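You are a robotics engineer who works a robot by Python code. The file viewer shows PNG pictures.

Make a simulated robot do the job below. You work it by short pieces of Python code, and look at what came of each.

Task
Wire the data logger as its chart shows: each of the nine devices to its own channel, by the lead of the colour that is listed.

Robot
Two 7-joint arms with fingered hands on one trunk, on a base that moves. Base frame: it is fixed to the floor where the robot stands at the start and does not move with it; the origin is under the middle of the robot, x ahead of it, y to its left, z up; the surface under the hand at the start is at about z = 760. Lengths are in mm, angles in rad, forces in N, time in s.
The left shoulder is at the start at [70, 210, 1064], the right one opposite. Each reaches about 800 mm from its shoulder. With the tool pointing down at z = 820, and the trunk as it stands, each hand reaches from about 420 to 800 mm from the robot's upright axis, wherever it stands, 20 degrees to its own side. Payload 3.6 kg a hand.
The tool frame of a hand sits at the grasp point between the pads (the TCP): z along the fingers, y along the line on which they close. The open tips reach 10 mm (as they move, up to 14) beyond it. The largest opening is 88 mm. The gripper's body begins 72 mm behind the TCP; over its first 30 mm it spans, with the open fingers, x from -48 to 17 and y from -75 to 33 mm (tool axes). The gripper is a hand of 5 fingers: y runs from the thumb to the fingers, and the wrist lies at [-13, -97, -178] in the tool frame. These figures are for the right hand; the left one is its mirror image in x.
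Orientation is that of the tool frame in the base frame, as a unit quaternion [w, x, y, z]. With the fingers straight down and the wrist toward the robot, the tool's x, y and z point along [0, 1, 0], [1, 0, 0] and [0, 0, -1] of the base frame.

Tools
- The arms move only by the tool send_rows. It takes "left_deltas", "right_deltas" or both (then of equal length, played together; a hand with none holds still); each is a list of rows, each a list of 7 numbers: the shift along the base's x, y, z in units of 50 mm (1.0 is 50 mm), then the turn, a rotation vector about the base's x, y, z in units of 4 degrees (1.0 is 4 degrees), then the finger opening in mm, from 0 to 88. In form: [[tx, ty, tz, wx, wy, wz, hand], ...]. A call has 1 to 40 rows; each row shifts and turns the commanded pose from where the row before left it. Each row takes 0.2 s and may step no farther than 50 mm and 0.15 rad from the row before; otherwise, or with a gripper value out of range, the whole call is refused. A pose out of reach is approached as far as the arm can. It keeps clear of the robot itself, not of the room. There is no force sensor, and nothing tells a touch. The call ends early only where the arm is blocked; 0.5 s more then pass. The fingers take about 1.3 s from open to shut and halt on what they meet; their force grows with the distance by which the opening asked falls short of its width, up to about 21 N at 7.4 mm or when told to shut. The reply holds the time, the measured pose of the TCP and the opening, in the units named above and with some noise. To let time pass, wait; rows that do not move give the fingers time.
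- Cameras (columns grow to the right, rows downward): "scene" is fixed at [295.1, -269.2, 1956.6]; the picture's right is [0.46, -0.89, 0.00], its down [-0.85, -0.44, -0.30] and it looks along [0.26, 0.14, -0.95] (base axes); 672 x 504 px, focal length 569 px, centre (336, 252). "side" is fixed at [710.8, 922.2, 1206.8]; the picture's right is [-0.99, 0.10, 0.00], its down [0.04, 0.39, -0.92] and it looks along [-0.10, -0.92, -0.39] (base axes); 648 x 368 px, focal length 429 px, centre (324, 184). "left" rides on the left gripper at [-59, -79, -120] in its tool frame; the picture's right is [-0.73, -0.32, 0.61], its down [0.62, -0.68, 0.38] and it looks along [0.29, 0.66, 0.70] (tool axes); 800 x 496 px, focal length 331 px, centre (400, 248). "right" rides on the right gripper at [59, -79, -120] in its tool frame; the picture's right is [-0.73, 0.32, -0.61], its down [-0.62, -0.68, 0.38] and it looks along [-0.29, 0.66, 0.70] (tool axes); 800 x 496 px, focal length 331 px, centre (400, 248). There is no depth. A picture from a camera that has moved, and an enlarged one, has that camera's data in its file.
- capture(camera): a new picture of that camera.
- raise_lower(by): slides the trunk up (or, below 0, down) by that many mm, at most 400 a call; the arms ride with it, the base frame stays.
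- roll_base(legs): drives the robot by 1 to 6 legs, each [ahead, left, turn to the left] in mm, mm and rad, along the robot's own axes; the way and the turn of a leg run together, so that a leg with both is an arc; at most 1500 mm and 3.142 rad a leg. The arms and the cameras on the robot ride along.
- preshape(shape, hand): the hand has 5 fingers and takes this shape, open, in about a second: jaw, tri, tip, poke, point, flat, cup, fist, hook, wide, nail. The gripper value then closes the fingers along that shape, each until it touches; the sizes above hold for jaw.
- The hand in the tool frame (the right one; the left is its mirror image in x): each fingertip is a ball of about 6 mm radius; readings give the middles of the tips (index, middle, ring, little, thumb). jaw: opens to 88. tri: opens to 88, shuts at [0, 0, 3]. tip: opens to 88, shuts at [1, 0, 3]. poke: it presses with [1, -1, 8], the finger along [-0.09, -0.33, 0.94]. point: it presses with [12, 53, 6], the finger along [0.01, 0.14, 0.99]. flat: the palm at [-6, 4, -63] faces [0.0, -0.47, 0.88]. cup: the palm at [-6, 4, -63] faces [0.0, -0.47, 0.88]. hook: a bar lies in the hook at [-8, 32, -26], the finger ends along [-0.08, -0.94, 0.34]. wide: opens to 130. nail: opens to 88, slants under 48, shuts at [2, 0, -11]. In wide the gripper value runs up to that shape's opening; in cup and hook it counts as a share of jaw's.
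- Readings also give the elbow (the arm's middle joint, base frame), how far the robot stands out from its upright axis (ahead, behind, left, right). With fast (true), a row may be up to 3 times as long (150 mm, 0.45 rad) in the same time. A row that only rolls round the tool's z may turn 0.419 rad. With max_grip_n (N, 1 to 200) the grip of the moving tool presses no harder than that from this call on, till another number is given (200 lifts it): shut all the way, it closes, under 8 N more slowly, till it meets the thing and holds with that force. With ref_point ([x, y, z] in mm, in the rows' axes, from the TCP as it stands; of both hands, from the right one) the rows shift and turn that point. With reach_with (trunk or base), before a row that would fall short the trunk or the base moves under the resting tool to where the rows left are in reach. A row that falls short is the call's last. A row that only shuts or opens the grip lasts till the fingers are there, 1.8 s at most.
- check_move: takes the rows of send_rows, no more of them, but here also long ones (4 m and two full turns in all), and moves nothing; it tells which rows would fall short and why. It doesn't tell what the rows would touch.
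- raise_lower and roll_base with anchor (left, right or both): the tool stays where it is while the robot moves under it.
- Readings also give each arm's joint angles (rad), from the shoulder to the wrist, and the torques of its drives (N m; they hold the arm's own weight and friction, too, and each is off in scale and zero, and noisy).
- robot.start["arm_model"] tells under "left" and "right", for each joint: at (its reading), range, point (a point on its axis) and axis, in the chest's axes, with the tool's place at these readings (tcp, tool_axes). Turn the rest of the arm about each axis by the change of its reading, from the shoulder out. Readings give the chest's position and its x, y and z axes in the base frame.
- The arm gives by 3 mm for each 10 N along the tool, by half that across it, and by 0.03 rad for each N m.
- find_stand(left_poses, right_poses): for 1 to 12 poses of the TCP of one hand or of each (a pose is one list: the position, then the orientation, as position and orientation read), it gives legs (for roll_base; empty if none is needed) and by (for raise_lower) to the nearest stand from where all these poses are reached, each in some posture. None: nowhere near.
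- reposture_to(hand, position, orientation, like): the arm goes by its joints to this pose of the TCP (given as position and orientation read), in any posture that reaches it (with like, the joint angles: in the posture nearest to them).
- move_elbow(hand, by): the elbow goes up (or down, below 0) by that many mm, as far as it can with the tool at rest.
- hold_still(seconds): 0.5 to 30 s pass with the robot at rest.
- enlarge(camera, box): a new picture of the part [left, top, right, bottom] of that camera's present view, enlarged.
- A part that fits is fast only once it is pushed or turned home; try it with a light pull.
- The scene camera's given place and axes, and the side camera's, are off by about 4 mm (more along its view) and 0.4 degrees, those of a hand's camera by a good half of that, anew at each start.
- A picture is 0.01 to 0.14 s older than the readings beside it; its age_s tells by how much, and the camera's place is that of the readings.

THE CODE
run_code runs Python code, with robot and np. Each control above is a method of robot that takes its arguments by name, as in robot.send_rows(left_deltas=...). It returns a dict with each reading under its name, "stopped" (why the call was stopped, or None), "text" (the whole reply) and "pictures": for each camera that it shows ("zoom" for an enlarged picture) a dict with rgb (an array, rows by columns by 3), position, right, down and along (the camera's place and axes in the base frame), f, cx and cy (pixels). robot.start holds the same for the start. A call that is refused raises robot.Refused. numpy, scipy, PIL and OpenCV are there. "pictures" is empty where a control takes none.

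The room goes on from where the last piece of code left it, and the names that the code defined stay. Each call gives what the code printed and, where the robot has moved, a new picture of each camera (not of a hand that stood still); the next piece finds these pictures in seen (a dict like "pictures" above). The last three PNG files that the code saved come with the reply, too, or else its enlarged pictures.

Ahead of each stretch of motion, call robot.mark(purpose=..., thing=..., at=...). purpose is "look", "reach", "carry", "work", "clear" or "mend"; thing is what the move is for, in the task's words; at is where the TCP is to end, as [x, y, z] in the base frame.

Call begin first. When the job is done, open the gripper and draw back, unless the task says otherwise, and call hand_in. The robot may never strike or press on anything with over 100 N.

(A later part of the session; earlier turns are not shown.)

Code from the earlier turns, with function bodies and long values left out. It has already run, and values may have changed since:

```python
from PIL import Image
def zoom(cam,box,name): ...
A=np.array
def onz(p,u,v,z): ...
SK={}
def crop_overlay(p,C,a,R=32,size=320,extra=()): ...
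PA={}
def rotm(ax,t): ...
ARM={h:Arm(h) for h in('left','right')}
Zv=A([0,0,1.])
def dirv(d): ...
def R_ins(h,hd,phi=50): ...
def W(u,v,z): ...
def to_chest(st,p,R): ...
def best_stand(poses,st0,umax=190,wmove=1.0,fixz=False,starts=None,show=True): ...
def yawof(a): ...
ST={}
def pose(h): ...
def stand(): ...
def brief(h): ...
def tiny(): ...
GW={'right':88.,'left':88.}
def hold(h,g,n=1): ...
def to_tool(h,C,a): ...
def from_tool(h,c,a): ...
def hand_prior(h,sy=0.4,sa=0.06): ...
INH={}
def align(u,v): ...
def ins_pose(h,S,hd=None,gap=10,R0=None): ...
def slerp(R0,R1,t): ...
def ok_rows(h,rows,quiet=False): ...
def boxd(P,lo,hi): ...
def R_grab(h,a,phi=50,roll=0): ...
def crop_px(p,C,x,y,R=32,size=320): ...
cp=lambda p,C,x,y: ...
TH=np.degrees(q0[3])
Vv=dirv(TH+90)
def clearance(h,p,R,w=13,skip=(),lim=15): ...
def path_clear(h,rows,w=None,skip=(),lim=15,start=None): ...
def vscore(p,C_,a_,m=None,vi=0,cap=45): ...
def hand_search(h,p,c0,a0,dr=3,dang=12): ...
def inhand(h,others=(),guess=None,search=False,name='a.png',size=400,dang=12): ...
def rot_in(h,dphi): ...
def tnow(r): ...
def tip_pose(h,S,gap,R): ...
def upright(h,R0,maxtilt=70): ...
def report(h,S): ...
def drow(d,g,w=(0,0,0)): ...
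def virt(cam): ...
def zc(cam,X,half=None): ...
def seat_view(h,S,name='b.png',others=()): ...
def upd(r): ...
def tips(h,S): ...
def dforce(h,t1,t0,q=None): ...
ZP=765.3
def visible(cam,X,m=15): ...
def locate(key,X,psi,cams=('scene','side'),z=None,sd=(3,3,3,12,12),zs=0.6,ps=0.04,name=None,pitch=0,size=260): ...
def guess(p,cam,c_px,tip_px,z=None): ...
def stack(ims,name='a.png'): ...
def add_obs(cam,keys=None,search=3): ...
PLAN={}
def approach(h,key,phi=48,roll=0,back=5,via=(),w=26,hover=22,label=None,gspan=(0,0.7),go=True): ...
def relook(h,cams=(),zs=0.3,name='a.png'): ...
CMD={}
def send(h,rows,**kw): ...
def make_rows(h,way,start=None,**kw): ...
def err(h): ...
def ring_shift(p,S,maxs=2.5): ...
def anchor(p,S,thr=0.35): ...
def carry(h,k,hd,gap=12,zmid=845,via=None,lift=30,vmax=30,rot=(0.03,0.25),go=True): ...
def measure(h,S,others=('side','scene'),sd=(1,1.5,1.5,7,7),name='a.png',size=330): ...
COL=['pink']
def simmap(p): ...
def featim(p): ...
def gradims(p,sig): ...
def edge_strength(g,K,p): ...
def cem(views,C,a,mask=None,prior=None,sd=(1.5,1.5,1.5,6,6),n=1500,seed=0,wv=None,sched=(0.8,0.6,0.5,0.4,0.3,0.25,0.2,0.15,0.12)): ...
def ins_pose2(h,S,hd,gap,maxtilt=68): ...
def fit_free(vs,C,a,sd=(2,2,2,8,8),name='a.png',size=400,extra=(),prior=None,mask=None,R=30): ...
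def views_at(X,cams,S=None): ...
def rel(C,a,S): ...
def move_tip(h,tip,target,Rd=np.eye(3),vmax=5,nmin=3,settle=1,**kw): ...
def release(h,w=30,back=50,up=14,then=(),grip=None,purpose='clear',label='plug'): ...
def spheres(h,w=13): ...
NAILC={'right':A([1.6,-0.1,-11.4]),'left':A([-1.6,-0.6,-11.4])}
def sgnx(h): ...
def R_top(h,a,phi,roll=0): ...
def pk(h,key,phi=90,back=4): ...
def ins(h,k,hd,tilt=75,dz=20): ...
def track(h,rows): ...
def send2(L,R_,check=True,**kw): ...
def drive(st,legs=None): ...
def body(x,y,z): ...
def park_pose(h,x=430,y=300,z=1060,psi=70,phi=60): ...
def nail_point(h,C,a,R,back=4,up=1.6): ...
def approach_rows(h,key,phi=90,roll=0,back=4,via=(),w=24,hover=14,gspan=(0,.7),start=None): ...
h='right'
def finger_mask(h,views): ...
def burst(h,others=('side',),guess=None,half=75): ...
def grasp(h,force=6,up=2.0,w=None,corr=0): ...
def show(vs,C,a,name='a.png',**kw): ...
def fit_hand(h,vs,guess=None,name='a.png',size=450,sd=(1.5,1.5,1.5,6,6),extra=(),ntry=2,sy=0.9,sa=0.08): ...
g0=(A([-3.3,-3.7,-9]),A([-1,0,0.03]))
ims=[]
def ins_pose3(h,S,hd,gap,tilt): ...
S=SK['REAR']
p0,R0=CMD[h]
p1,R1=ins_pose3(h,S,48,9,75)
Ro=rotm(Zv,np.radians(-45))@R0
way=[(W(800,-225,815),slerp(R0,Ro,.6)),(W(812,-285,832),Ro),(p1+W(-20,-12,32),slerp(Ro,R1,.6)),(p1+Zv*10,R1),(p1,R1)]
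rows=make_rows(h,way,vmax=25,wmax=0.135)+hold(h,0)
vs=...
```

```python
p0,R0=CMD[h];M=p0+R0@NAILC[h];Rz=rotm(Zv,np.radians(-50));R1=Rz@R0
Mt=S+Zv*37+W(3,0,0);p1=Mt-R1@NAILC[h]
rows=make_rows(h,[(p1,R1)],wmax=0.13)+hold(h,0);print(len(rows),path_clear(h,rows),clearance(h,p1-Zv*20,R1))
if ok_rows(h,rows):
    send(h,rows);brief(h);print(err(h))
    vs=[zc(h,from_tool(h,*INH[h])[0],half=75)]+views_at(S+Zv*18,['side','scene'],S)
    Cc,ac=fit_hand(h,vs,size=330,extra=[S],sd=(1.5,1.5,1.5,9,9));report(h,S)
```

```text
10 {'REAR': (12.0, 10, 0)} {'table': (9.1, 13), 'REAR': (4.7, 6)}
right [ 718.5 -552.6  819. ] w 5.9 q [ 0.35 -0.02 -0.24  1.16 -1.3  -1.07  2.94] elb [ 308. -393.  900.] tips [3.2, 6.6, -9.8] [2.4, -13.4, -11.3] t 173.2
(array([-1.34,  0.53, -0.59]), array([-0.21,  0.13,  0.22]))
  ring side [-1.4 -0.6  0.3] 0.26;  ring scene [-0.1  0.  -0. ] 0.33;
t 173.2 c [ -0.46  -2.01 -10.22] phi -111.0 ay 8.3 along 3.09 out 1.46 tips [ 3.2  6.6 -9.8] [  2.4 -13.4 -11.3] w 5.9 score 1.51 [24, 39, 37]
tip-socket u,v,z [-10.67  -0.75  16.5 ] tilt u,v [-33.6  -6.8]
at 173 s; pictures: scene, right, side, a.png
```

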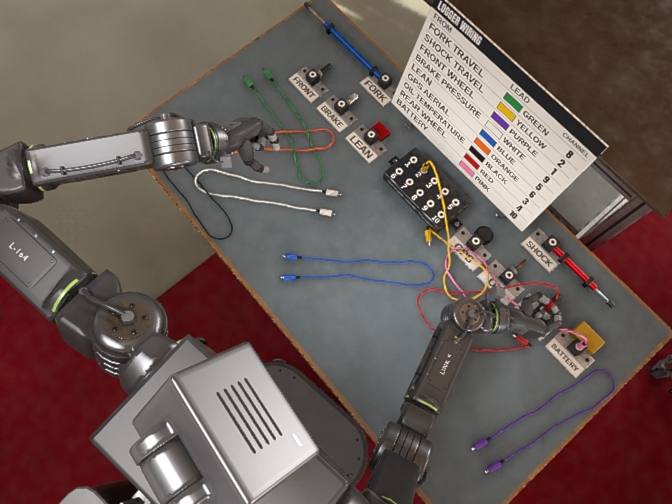

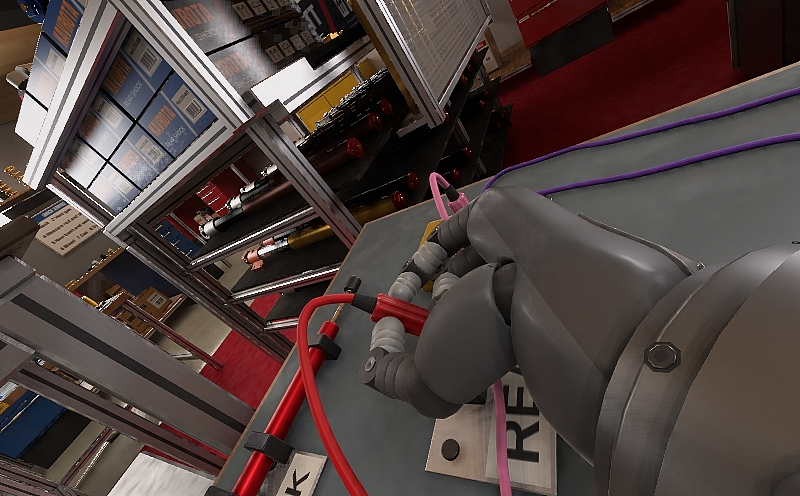

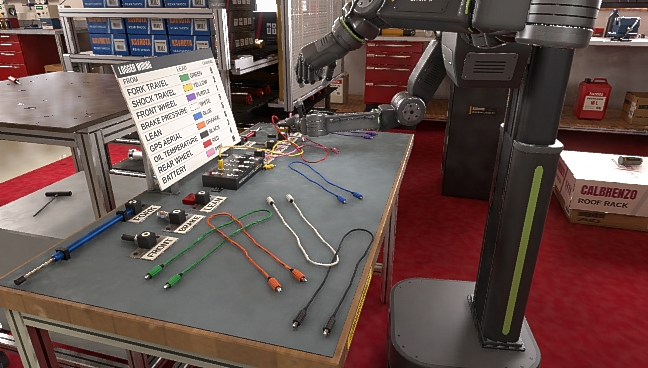

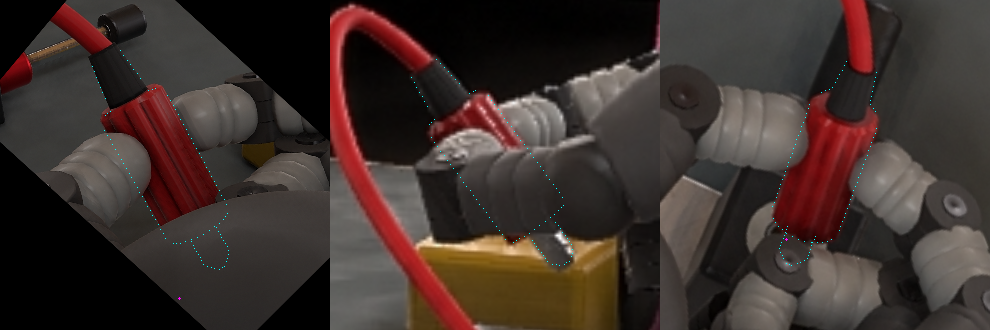

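```python
p0,R0=CMD[h];R1=R_top(h,dirv(TH-62),-98);M1=W(765,-290,800);p1=M1-R1@NAILC[h]
rows=make_rows(h,[(p0+W(-15,-8,22),slerp(R0,R1,.25)),(p1+Zv*25,slerp(R0,R1,.8)),(p1,R1)],wmax=0.135)+hold(h,0);print(len(rows),path_clear(h,rows))
robot.mark(purpose='mend',thing='red plug, leaning in the grip',at=p1.tolist())
if ok_rows(h,rows):
    send(h,rows,max_grip_n=12);brief(h);print(err(h))
    vs=burst(h,others=('side',));Cc,ac=fit_hand(h,vs,size=330,sd=(1.5,1.5,1.5,9,9))
    zoom('side',[255,115,363,176],'b')
```

```text
20 {}
right [ 601.9 -554.9  788.9] w 4.9 q [ 0.91  1.09 -1.38  1.61  1.21 -0.52  0.29] elb [ 246. -660. 1079.] tips [2.7, 6.5, -9.9] [1.7, -13.1, -11.9] t 177.7
(array([-0.98, -1.76,  0.41]), array([ 0.38, -0.17, -0.05]))
t 177.7 c [  1.01  -2.08 -10.17] phi -106.7 ay 5.2 along 1.04 out 1.04 tips [ 2.7  6.5 -9.9] [  1.7 -13.1 -11.9] w 4.9 score 1.0 [27, 33]
at 178 s; pictures: scene, right, side, a.png, b.png
```

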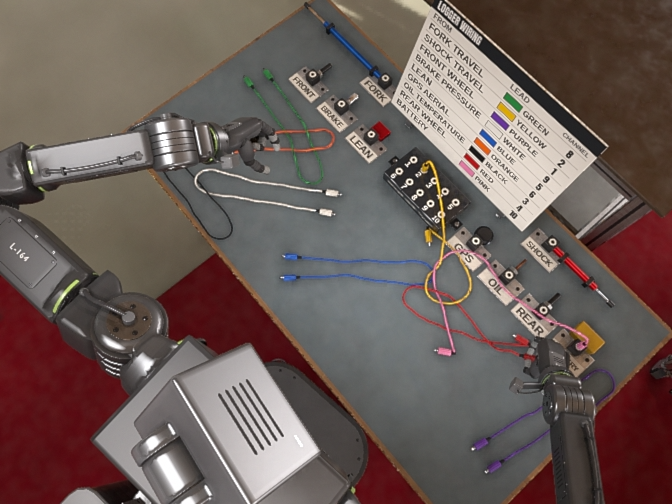

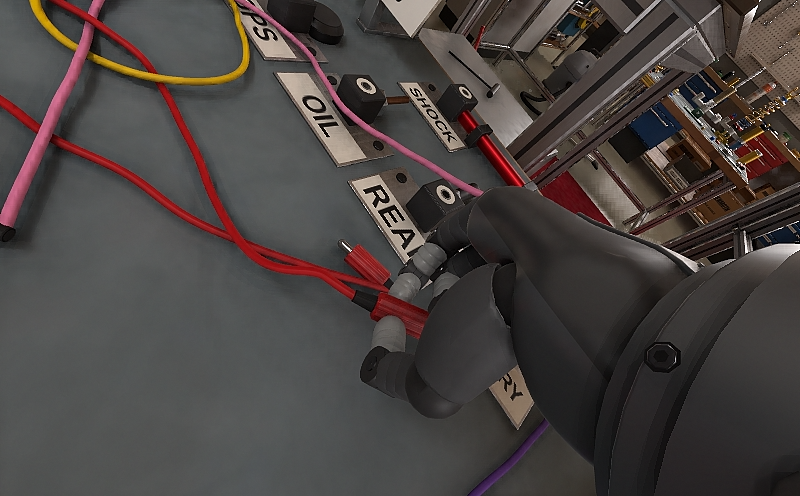

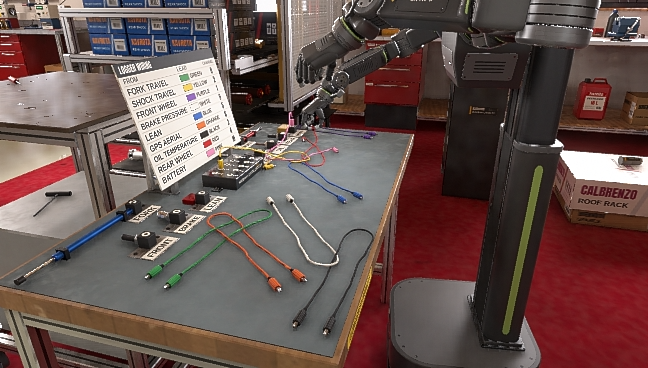

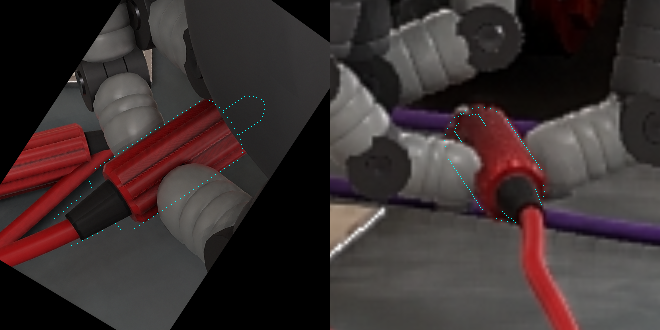

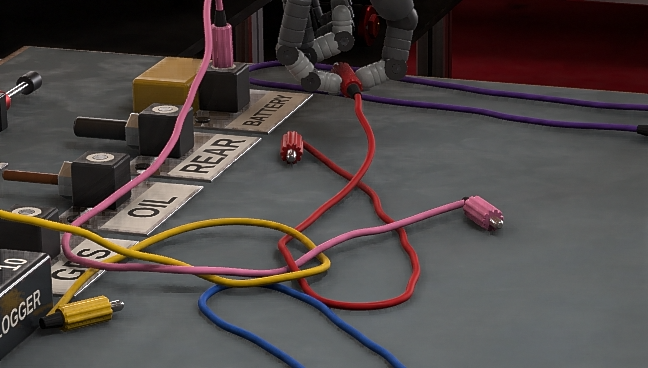

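```python
p0,R0=CMD[h];R1=R_top(h,dirv(TH-62),-100);M1=W(748,-298,767.6);p1=M1-R1@NAILC[h]
rows=make_rows(h,[(p1+Zv*8,R1),(p1,R1)],vmax=12)+hold(h,0)+hold(h,22);GW[h]=22
R2=R_top(h,dirv(TH-62),-48);rows+=make_rows(h,[(M1+Zv*4-slerp(R1,R2,.5)@NAILC[h],slerp(R1,R2,.5)),(M1+Zv*5-R2@NAILC[h],R2)],start=(p1,R1),grip=24,wmax=0.14)+hold(h,24);print(path_clear(h,rows))
if ok_rows(h,rows):
    send(h,rows);brief(h);print(err(h))
    COL[0]='red';locate(('red',0),M1*[1,1,0]+Zv*ZP+dirv(TH-62)*2,TH-62,cams=[h,'side','scene'],zs=1,ps=.08,name='a.png',size=330,sd=(3,3,3,10,10))
```

```text
{'table': (2.2, 0, 5)}
right [ 584.7 -564.4  766.7] w 22.7 q [ 0.72  0.91 -1.4   1.81 -0.08 -1.2   0.77] elb [ 260. -628. 1022.] tips [2.4, 17.6, -10.6] [1.2, -18.5, -10.8] t 182.3
(array([-0.38, -1.37,  1.5 ]), array([0.07, 0.05, 0.02]))
('red', 0) uv [ 750.8 -303.1  765.6] psi(table) -52.3 pitch -15.5 score 1.62 227 0.07
at 183 s; pictures: scene, right, side, a.png
```

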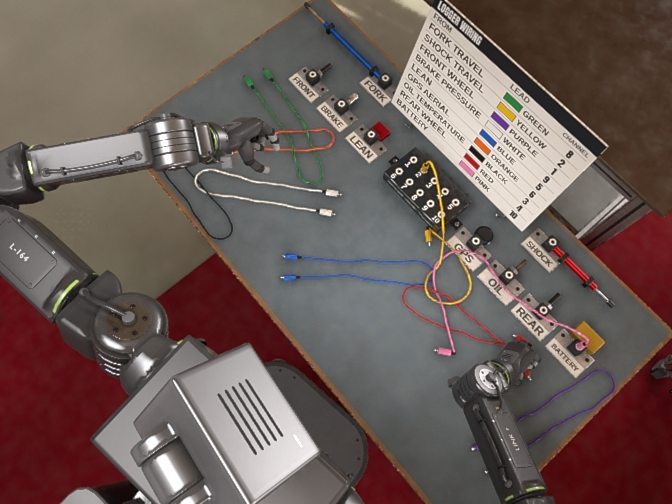

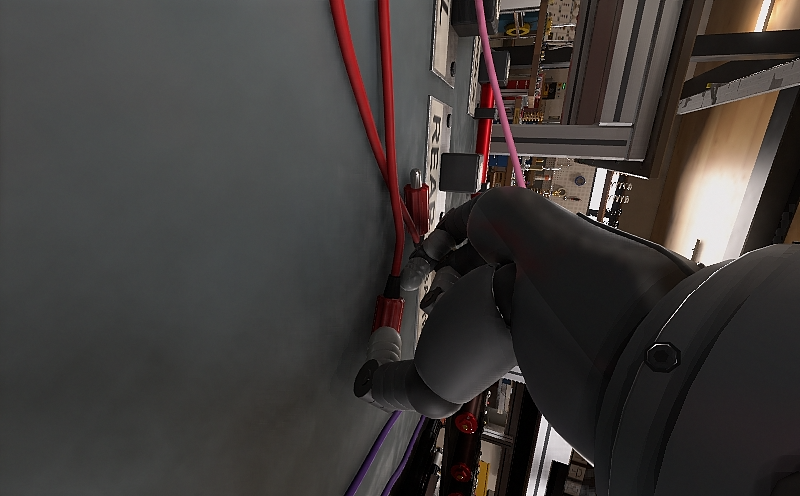

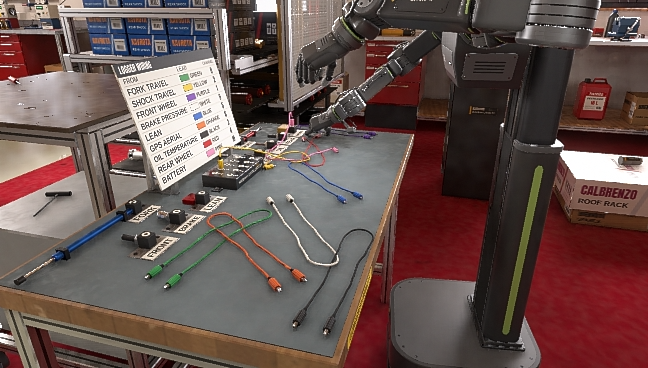

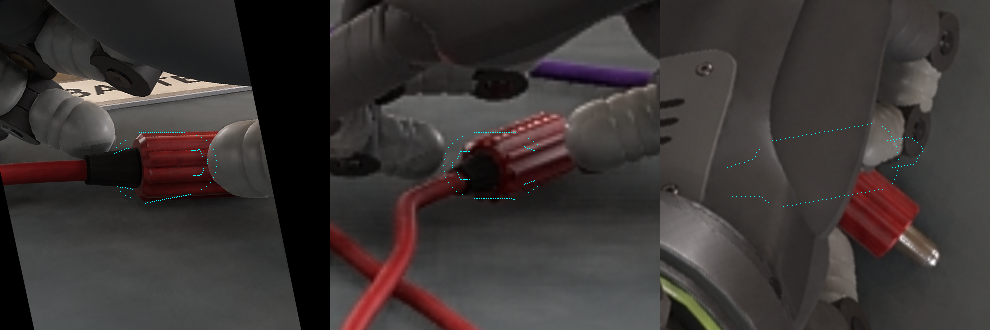

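```python
C0=PA['red',0][0];q=zc('scene',C0);T=onz(*crop_px(q,C0,276,263,R=32,size=330),ZP+1);B=onz(*crop_px(q,C0,200,180,R=32,size=330),ZP+1);a0=(T-B)/np.linalg.norm(T-B)
locate(('red',0),T-22*a0,yawof(a0),cams=[h,'side','scene'],zs=1.5,ps=.1,name='a.png',size=330,sd=(1.5,1.5,1.5,5,5));tips(h,PA['red',0][0])
```

```text
('red', 0) uv [ 748.2 -309.   765.5] psi(table) -104.2 pitch -2.6 score 2.38 260 0.04
tips-socket [[15.6, 18.0, 7.5], [-15.9, 0.3, 8.5]]
at 183 s; pictures: a.png
```

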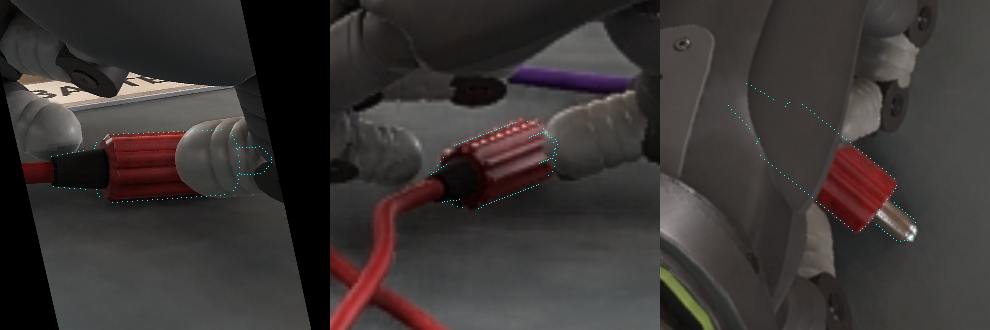

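```python
for phi in(-48,-55):
    P=[pk(h,('red',0),phi),ins(h,'REAR',15,-62)]
    for x in P: print(ARM[h].ik(*to_chest(stand(),x[1],x[2]),A(ST['right_joint angles']))[:2],clearance(*x))
st,Q=best_stand(P,stand(),umax=210,wmove=1.0,fixz=True)
```

```text
(array([ 0.23047326, -0.26251086,  0.17614159,  1.51945789, -1.05082244,
       -1.18279642,  0.10232312]), np.float64(0.13867456576384016)) {'table': (1.2, 0)}
(array([ 0.27218886,  0.17406519, -0.33026644,  1.40122901, -0.81507449,
       -0.96056591,  2.48968214]), np.float64(0.27222738308181404)) {'REAR': (14.8, 6)}
(array([ 0.22040039, -0.27294558,  0.22299945,  1.58574056, -0.92380452,
       -1.16406371,  0.05569946]), np.float64(0.2346942397099329)) {'table': (1.2, 0)}
(array([ 0.27218886,  0.17406519, -0.33026644,  1.40122901, -0.81507449,
       -0.96056591,  2.48968214]), np.float64(0.27222738308181404)) {'REAR': (14.8, 6)}
stand [ 113.   44.   -4. 1180.] uv [88.6 82.3] rel 18 cost 0.36
   right [ 0.53  0.15  0.68  1.12 -0.68 -0.91 -0.17] margin 0.5 elbow z 928
   right [ 0.56  0.17  0.65  0.9  -0.64 -0.3   1.72] margin 0.58 elbow z 936
at 183 s; pictures: none, as the robot has not moved
```

```python
C,a=PA['red',0];a=a*[1,1,0];a/=np.linalg.norm(a);PA['red',0]=(C,a)
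R=R_top(h,a,-50);G=nail_point(h,C,a,R,4);PLAN[h]=dict(key=('red',0),phi=-50,roll=0,back=4,w=24,G=G,R=R)
p0,R0=CMD[h];rows=make_rows(h,[(p0+Zv*9,slerp(R0,R,.3)),(G+Zv*11,R)],wmax=.13)+hold(h,24);print(path_clear(h,rows))
robot.mark(purpose='reach',thing='red plug',at=G.tolist())
if ok_rows(h,rows+[drow([0,0,-11],24)]):
    send(h,rows);brief(h);print(err(h))
    locate(('red',0),C,yawof(a),cams=[h,'side','scene'],zs=1.0,ps=.06,name='a.png',size=300,sd=(1.5,1.5,1.5,7,7));tips(h,PA['red',0][0])
```

```text
{'table': (10.8, 0, 0)}
right [ 577.5 -568.4  771.2] w 22.7 q [ 0.22 -0.03 -0.09  1.55 -0.85 -1.41  0.23] elb [ 272. -388.  881.] tips [2.4, 17.6, -10.6] [1.2, -18.5, -10.8] t 185.2
(array([-0.01, -0.09,  0.84]), array([ 0.07, -0.04, -0.01]))
('red', 0) uv [ 747.6 -309.   765.7] psi(table) -97.8 pitch -6.6 score 2.67 301 0.06
tips-socket [[18.8, -0.5, 12.1], [-16.4, 7.6, 13.1]]
at 185 s; pictures: scene, right, side, a.png
```

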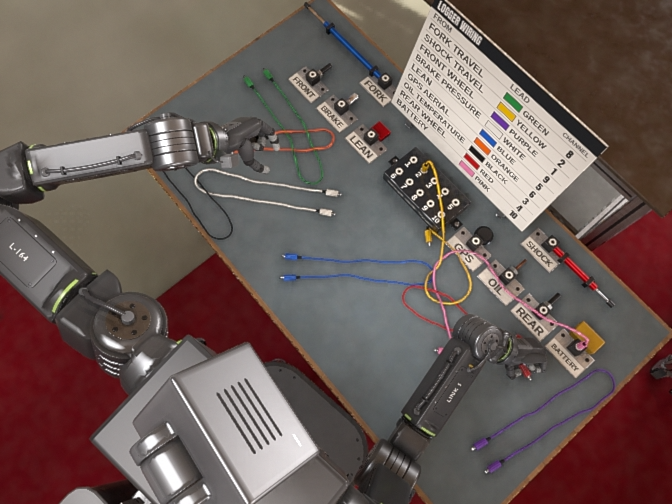

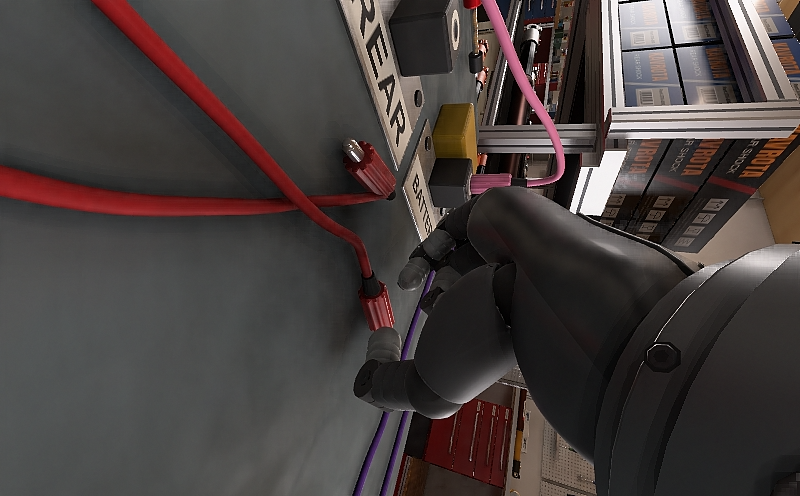

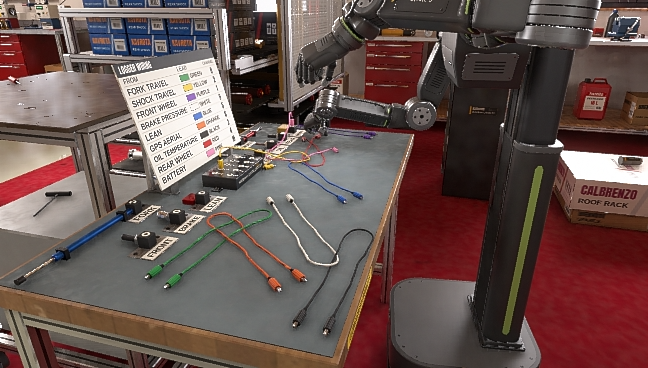

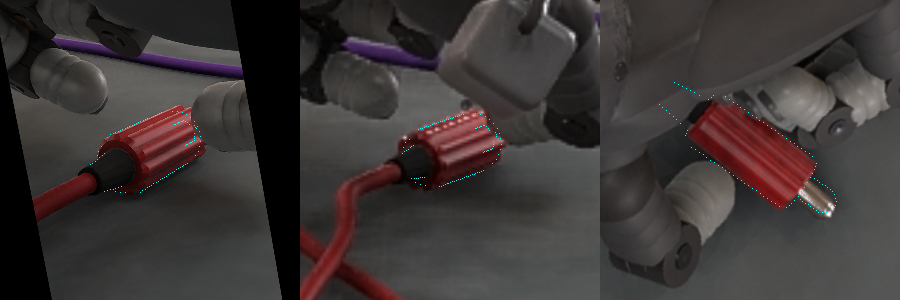

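```python
C,a=PA['red',0];a=a*[1,1,0];a/=np.linalg.norm(a);PLAN[h]['fit']=(C*[1,1,0]+Zv*765.6,a)
grasp(h,12,up=1.5)
vs=burst(h,others=('side','scene'));fit_hand(h,vs,sd=(1,1,1,4,4),size=330);
```

```text
closed err [-0.02 -1.38  1.4 ] z [767.1 768.6] dF [-0.5  0.8  0.4]
t 187.7 c [ 2.23 -2.53 -7.15] phi -46.2 ay -3.8 along 2.66 out 2.79 tips [  2.8   8.4 -10.5] [  1.6 -12.8 -11.5] w 9.2 score 1.59 [40, 29, 33]
at 188 s; pictures: scene, right, side, a.png
```

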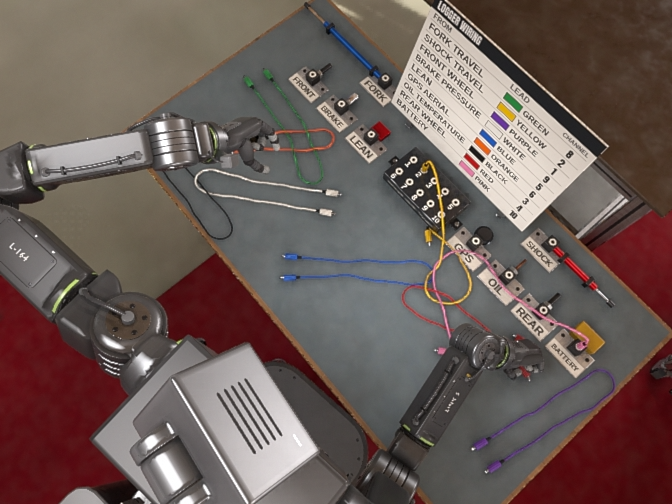

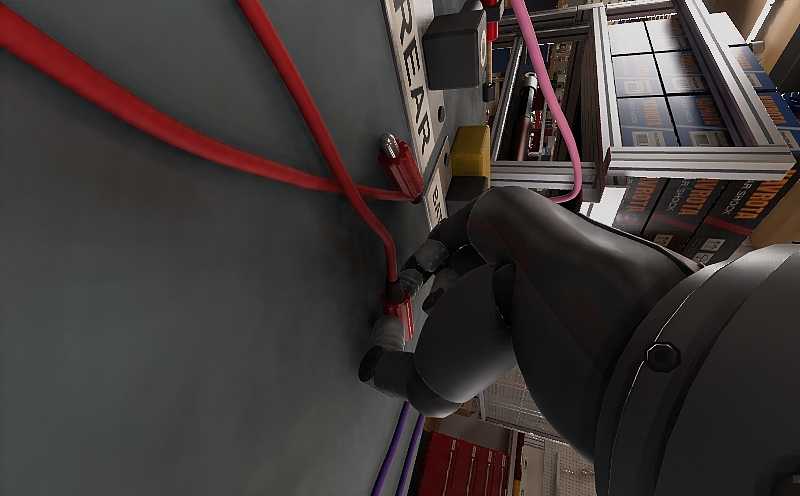

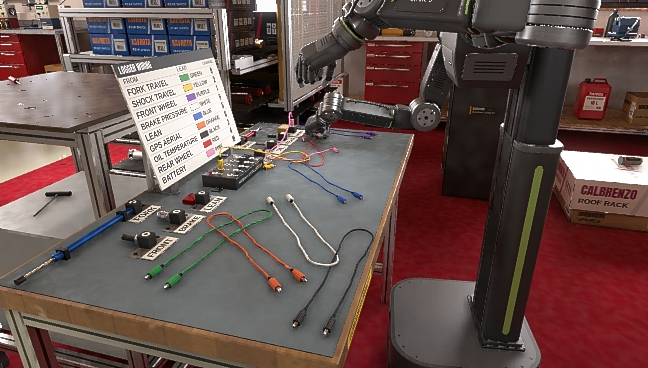

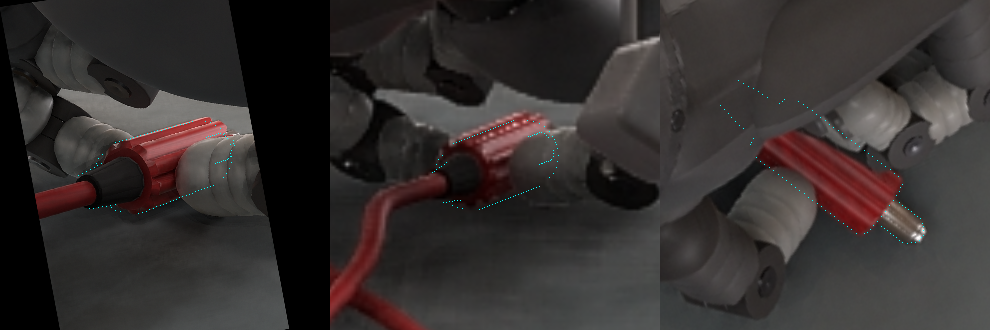

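```python
INH[h]=to_tool(h,*PLAN[h]['fit'])
robot.mark(purpose='carry',thing='red plug to REAR',at=(S+Zv*30).tolist())
send(h,[drow(W(0,0,4),0)]+[drow(W(0,0,7),0)]*3+hold(h,0))
vs=burst(h,others=('side','scene'));fit_hand(h,vs,sd=(1,1,1,3,3),size=400,ntry=3);
```

```text
t 189.2 c [ 0.33 -3.48 -8.47] phi -47.9 ay -4.9 along 3.99 out -0.25 tips [ 3.9  8.5 -9.7] [  2.9 -13.2 -12.1] w 7.3 score 1.71 [42, 37, 35]
at 189 s; pictures: scene, right, side, a.png
```

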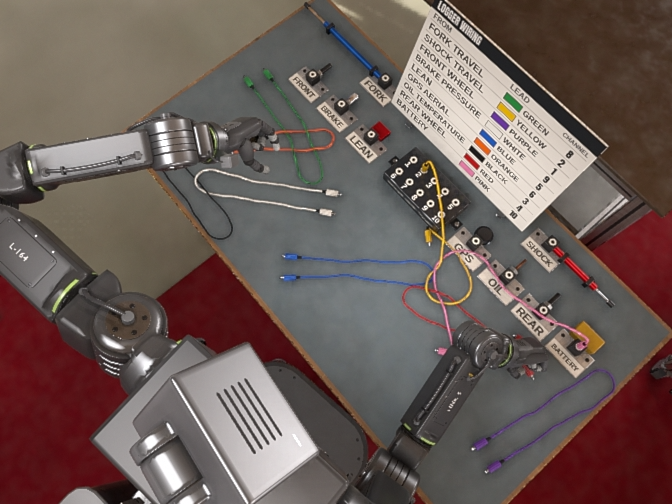

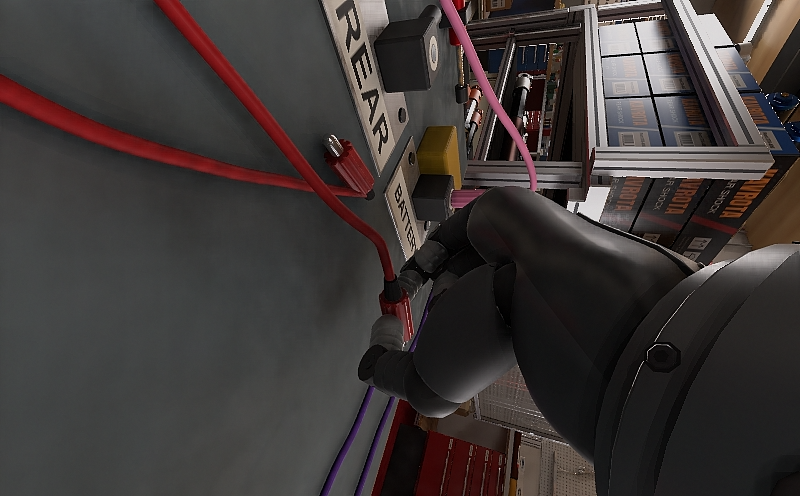

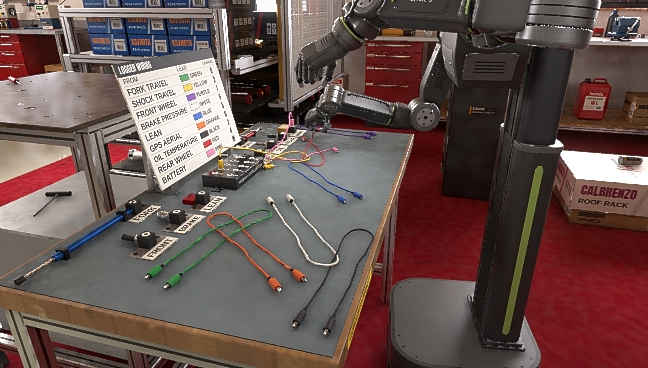

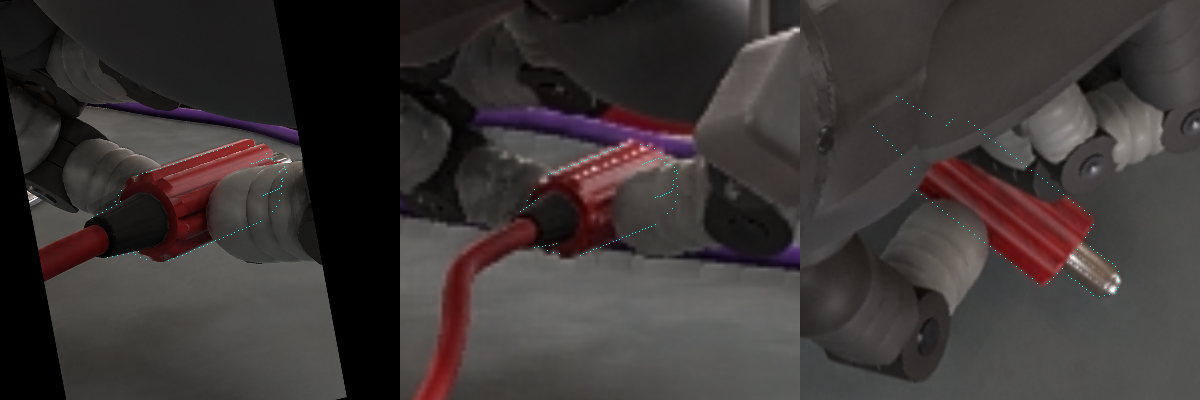

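```python
p0,R0=CMD[h];p1,R1=ins_pose3(h,S,18,7,72)
way=[(p0+W(20,15,25),slerp(R0,R1,.3)),(p1+W(-42,-8,8),slerp(R0,R1,.92)),(p1+W(-15,0,3),R1),(p1,R1)]
rows=make_rows(h,way,vmax=22,wmax=0.135)+hold(h,0);print(len(rows),path_clear(h,rows),clearance(h,p1-Zv*16,R1))
def hover_fit(h,S,cams=('side','scene'),sd=(1.2,1.5,1.5,8,8),name='a.png',size=330):
    vs=[zc(h,from_tool(h,*INH[h])[0],half=80)]+views_at(S+Zv*18,cams,S)
    fit_hand(h,vs,size=size,extra=[S],sd=sd,ntry=3,name=name);return report(h,S)
if ok_rows(h,rows):
    send(h,rows);brief(h);print(err(h));d=hover_fit(h,S)
```

```text
18 {} {'REAR': (8.3, 17)}
right [ 711.2 -552.8  810.5] w 6.3 q [ 0.31  0.11 -0.24  1.45 -0.7  -1.07  2.06] elb [ 286. -431.  893.] tips [3.9, 8.5, -9.7] [1.7, -12.6, -12.3] t 193.2
(array([-1.97, -0.75,  0.01]), array([-0.14, -0.11,  0.27]))
  ring side [-0.   0.1 -0.3] 0.22;  ring scene [-0.  -0.3  0. ] 0.23;
t 193.2 c [-0.21 -3.51 -6.77] phi -57.2 ay -1.4 along 4.86 out 1.92 tips [ 3.9  8.5 -9.7] [  1.7 -12.6 -12.3] w 6.3 score 1.97 [42, 32, 34]
tip-socket u,v,z [-3.59 -3.69  5.78] tilt u,v [-7.6 -6.3]
at 194 s; pictures: scene, right, side, a.png
```

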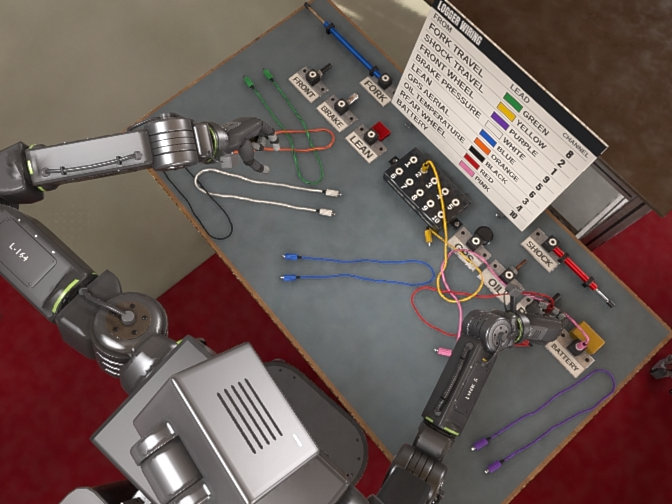

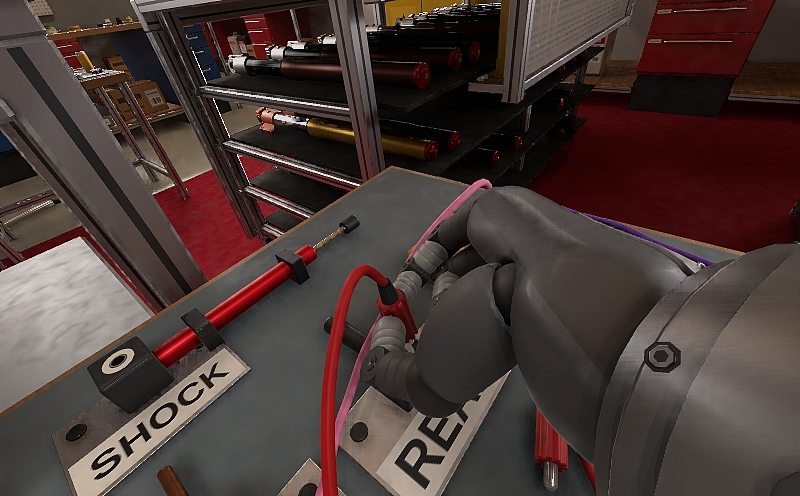

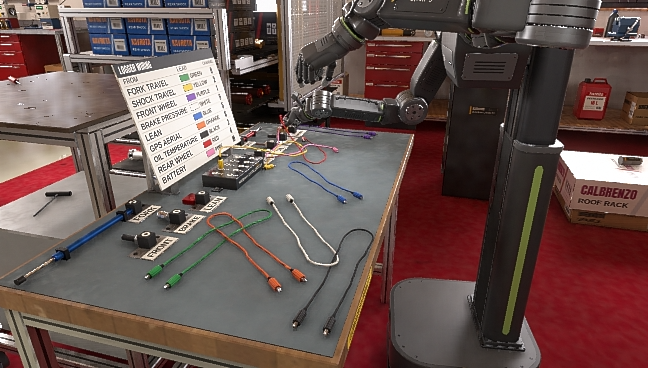

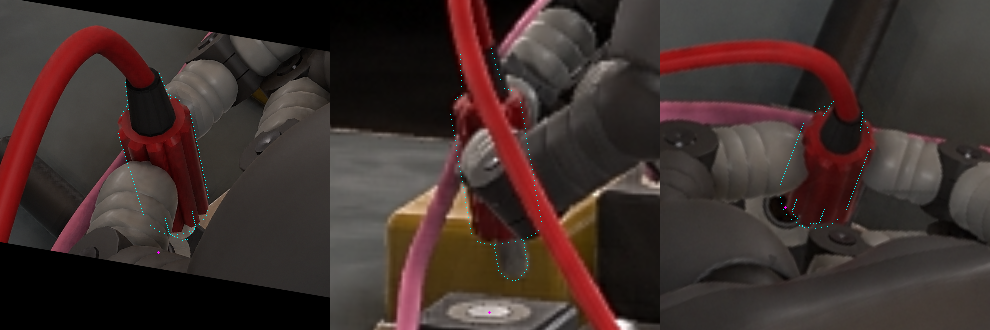

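```python
import inspect
d=hover_fit(h,S)
```

```text
  ring side [1.2 0.3 0.6] 0.24;  ring scene [ 0.1 -0.5  0.1] 0.24;
t 193.2 c [-0.17 -3.7  -6.9 ] phi -56.8 ay -2.6 along 4.8 out 1.81 tips [ 3.9  8.5 -9.7] [  1.7 -12.6 -12.3] w 6.3 score 1.94 [43, 32, 35]
tip-socket u,v,z [-3.73 -3.03  5.83] tilt u,v [-7.6 -5. ]
at 197 s; pictures: a.png
```

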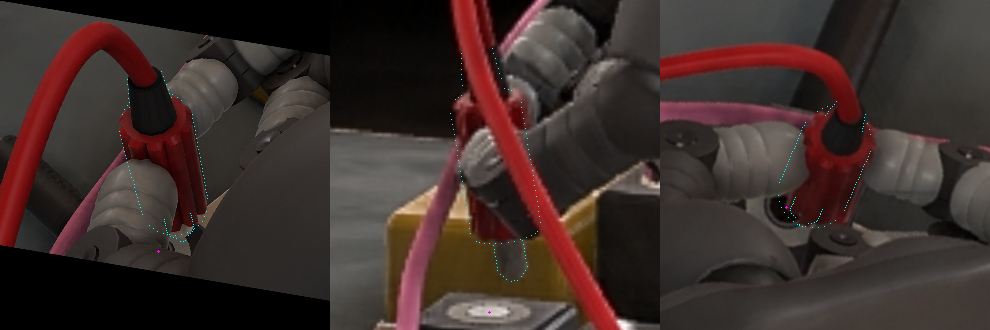

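```python
Cc,ac=from_tool(h,*INH[h]);tip=Cc+22*ac
Rd=align(ac,-Zv)
p0,R0=CMD[h];pm=pose(h)[0];newp=S+Zv*2+Rd@(pm-tip)
print(clearance(h,newp,Rd@pose(h)[1],w=13,lim=20), clearance(h,newp-Zv*11,Rd@pose(h)[1],w=13,lim=20))
robot.mark(purpose='carry',thing='red plug into REAR',at=(newp-Zv*11).tolist())
move_tip(h,tip,S+Zv*2,Rd)
d=hover_fit(h,S)
```

```text
{} {'REAR': (9.7, 17)}
  ring side [1.3 0.1 1.3] 0.23;  ring scene [-0.2 -0.  -0.1] 0.44;
t 198.5 c [-1.91 -2.5  -8.42] phi -56.3 ay -2.4 along 5.36 out -0.46 tips [ 3.9  8.5 -9.7] [  1.7 -12.6 -12.3] w 6.3 score 1.99 [41, 31, 35]
tip-socket u,v,z [-0.07 -0.79  2.52] tilt u,v [0.5 0. ]
at 199 s; pictures: scene, right, side, a.png
```

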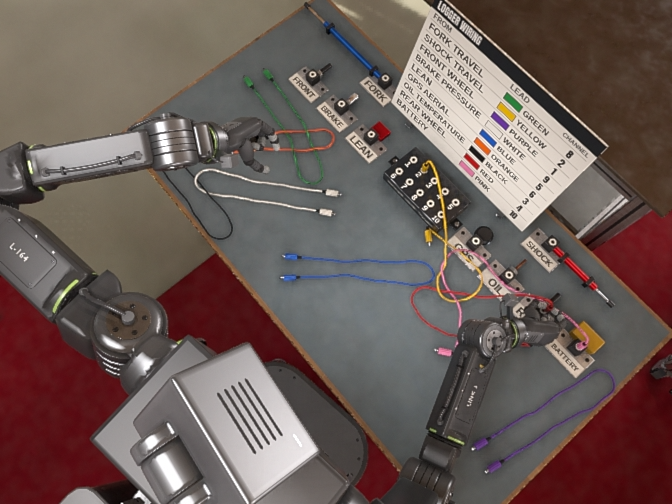

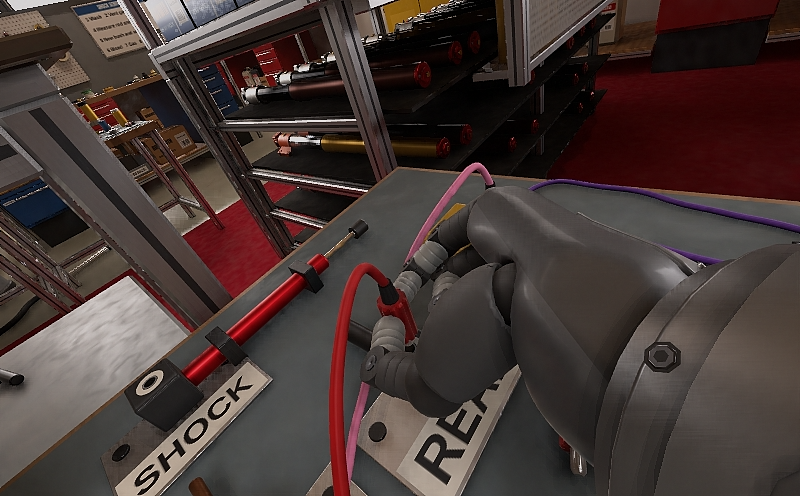

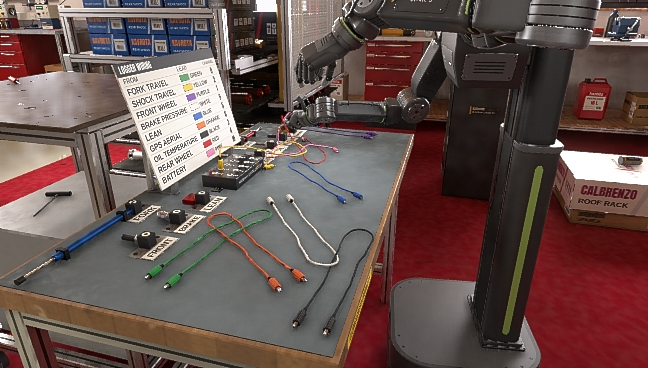

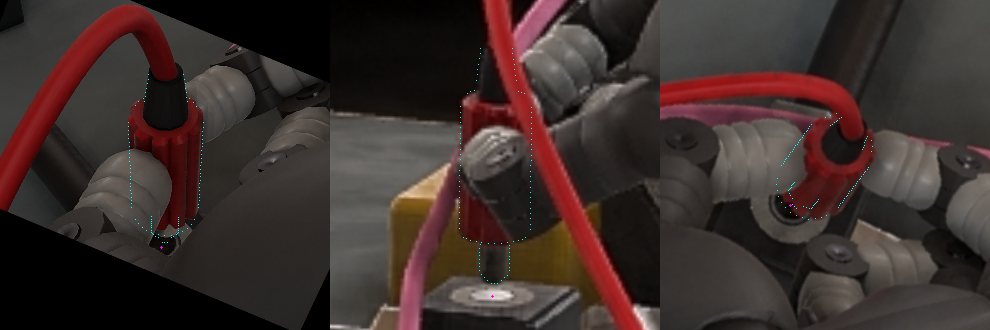

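```python
t0=ST[h+'_joint torques']
rows=[drow(Vv*0.7-Zv*1.0,0),drow(-Zv*2.2,0),drow(-Zv*2.5,0),drow([0,0,0],0)]
send(h,rows,max_grip_n=18)
print('dF',dforce(h,ST[h+'_joint torques'],t0),err(h))
d=hover_fit(h,S);tips(h,S)
```

```text
dF [3.1 0.9 2.2] (array([0.11, 0.36, 1.18]), array([-0.03, -0.06, -0.24]))
  ring side [ 0.  -0.2  0.6] 0.28;  ring scene [-0.3 -0.1 -0.1] 0.41;
t 203.2 c [-1.12 -2.17 -9.62] phi -55.1 ay -1.4 along 3.65 out -0.81 tips [  2.6   7.  -10.2] [  2.1 -12.6 -11.9] w 5.6 score 2.08 [42, 32, 35]
tip-socket u,v,z [ 0.05  0.06 -1.74] tilt u,v [ 1.9 -0.6]
tips-socket [[3.5, -7.9, 24.1], [-4.0, 10.4, 23.7]]
at 203 s; pictures: scene, right, side, a.png
```

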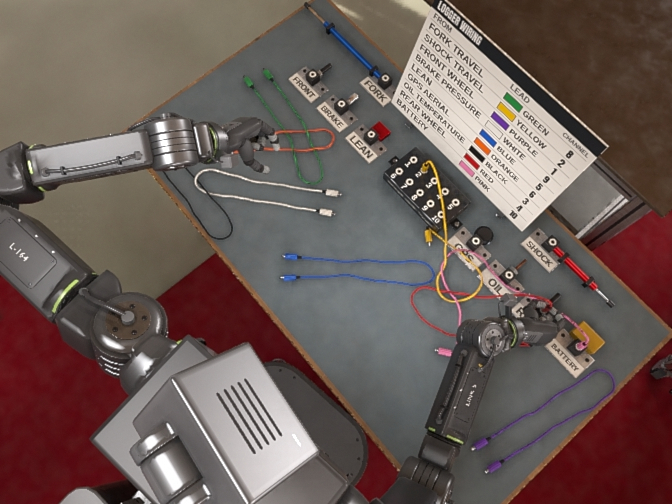

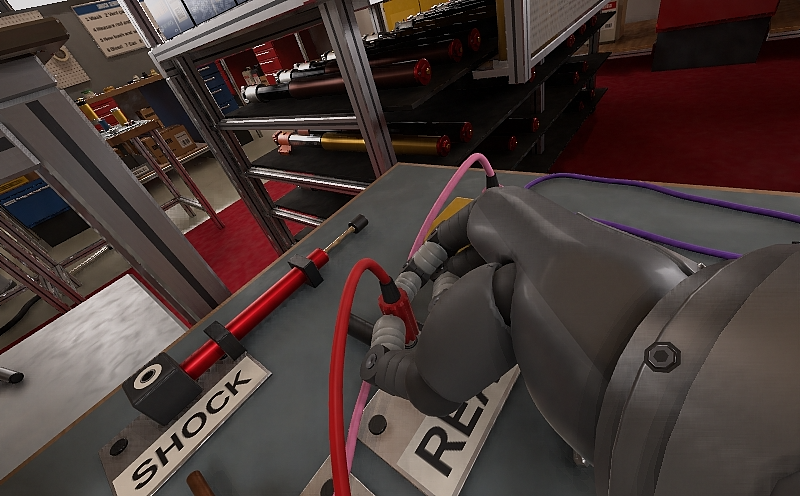

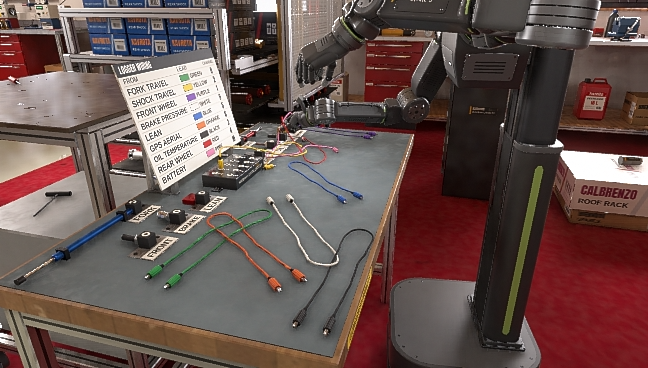

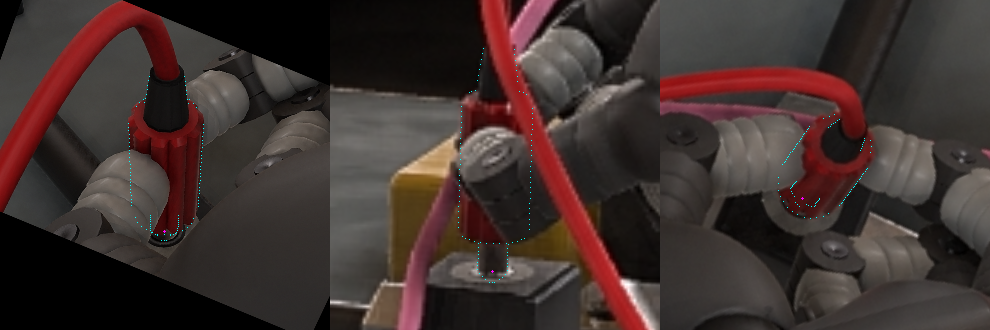

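```python
th=-pose(h)[1][:,1]*[1,1,0];th/=np.linalg.norm(th)
robot.mark(purpose='work',thing='red plug into REAR',at=(pose(h)[0]-Zv*9).tolist())
t0=ST[h+'_joint torques']
rows=[drow(-Zv*3+th*0.2,0),drow(-Zv*3+th*0.5,0),drow(-Zv*2.5+th*0.5,0),drow(-Zv*1.5+th*0.3,0),drow([0,0,0],0)]
send(h,rows)
print('dF',dforce(h,ST[h+'_joint torques'],t0),err(h))
d=hover_fit(h,S,sd=(1.5,1.5,2.5,8,8));tips(h,S)
```

```text
dF [ 2.6 -1.8  6.7] (array([ 0.09, -1.53,  5.08]), array([-0.09, -0.16, -0.14]))
  ring side [1.7 0.4 0.9] 0.16;  ring scene [-0.1 -0.  -0.1] 0.38;
t 204.5 c [-0.72 -2.75 -9.62] phi -55.2 ay -3.2 along 3.85 out -0.74 tips [  2.6   7.  -10.2] [  3.1 -11.6 -12.2] w 5.6 score 1.6 [39, 23, 37]
tip-socket u,v,z [ 0.1   1.02 -7.55] tilt u,v [1.4 1.2]
tips-socket [[3.7, -8.2, 18.0], [-3.2, 9.2, 18.7]]
at 205 s; pictures: scene, right, side, a.png
```

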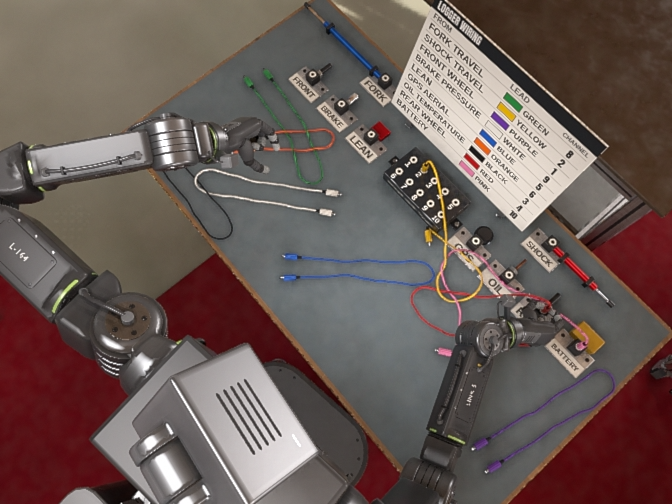

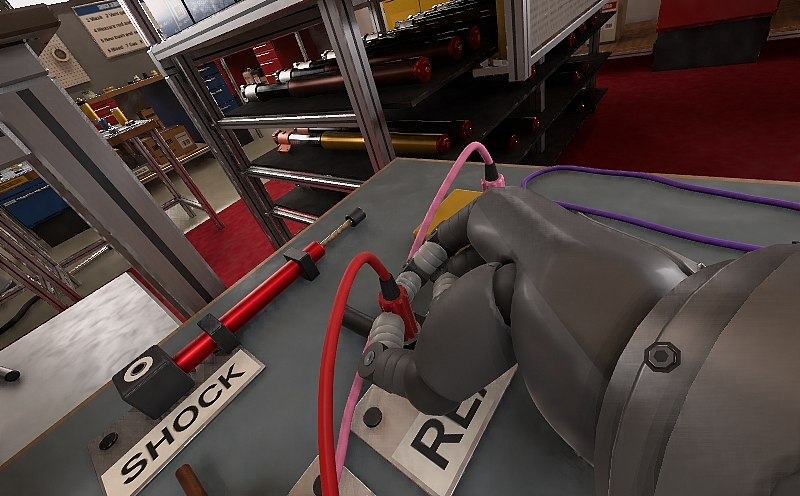

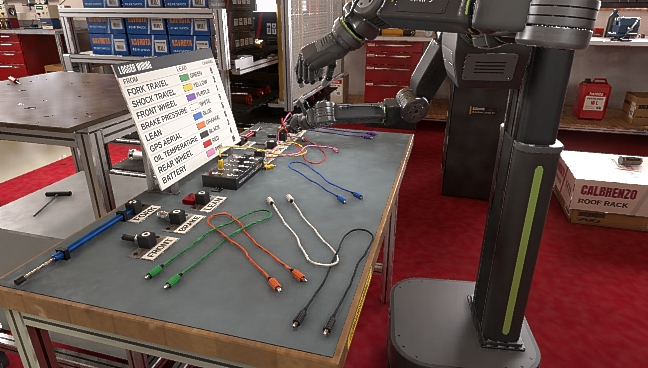

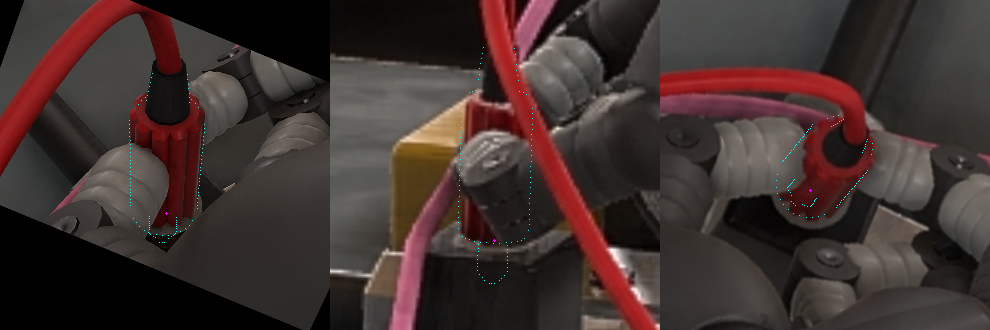

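```python
q=zc('side',S+Zv*8)
im1=crop_overlay(q,S+Zv*10,None,R=22,size=500)
q2=zc('right',S+Zv*8,half=67)
im2=crop_overlay(q2,S+Zv*10,None,R=22,size=500)
Image.fromarray(np.hstack([im1,im2])).save('b.png')
```

```text
at 205 s; pictures: b.png
```

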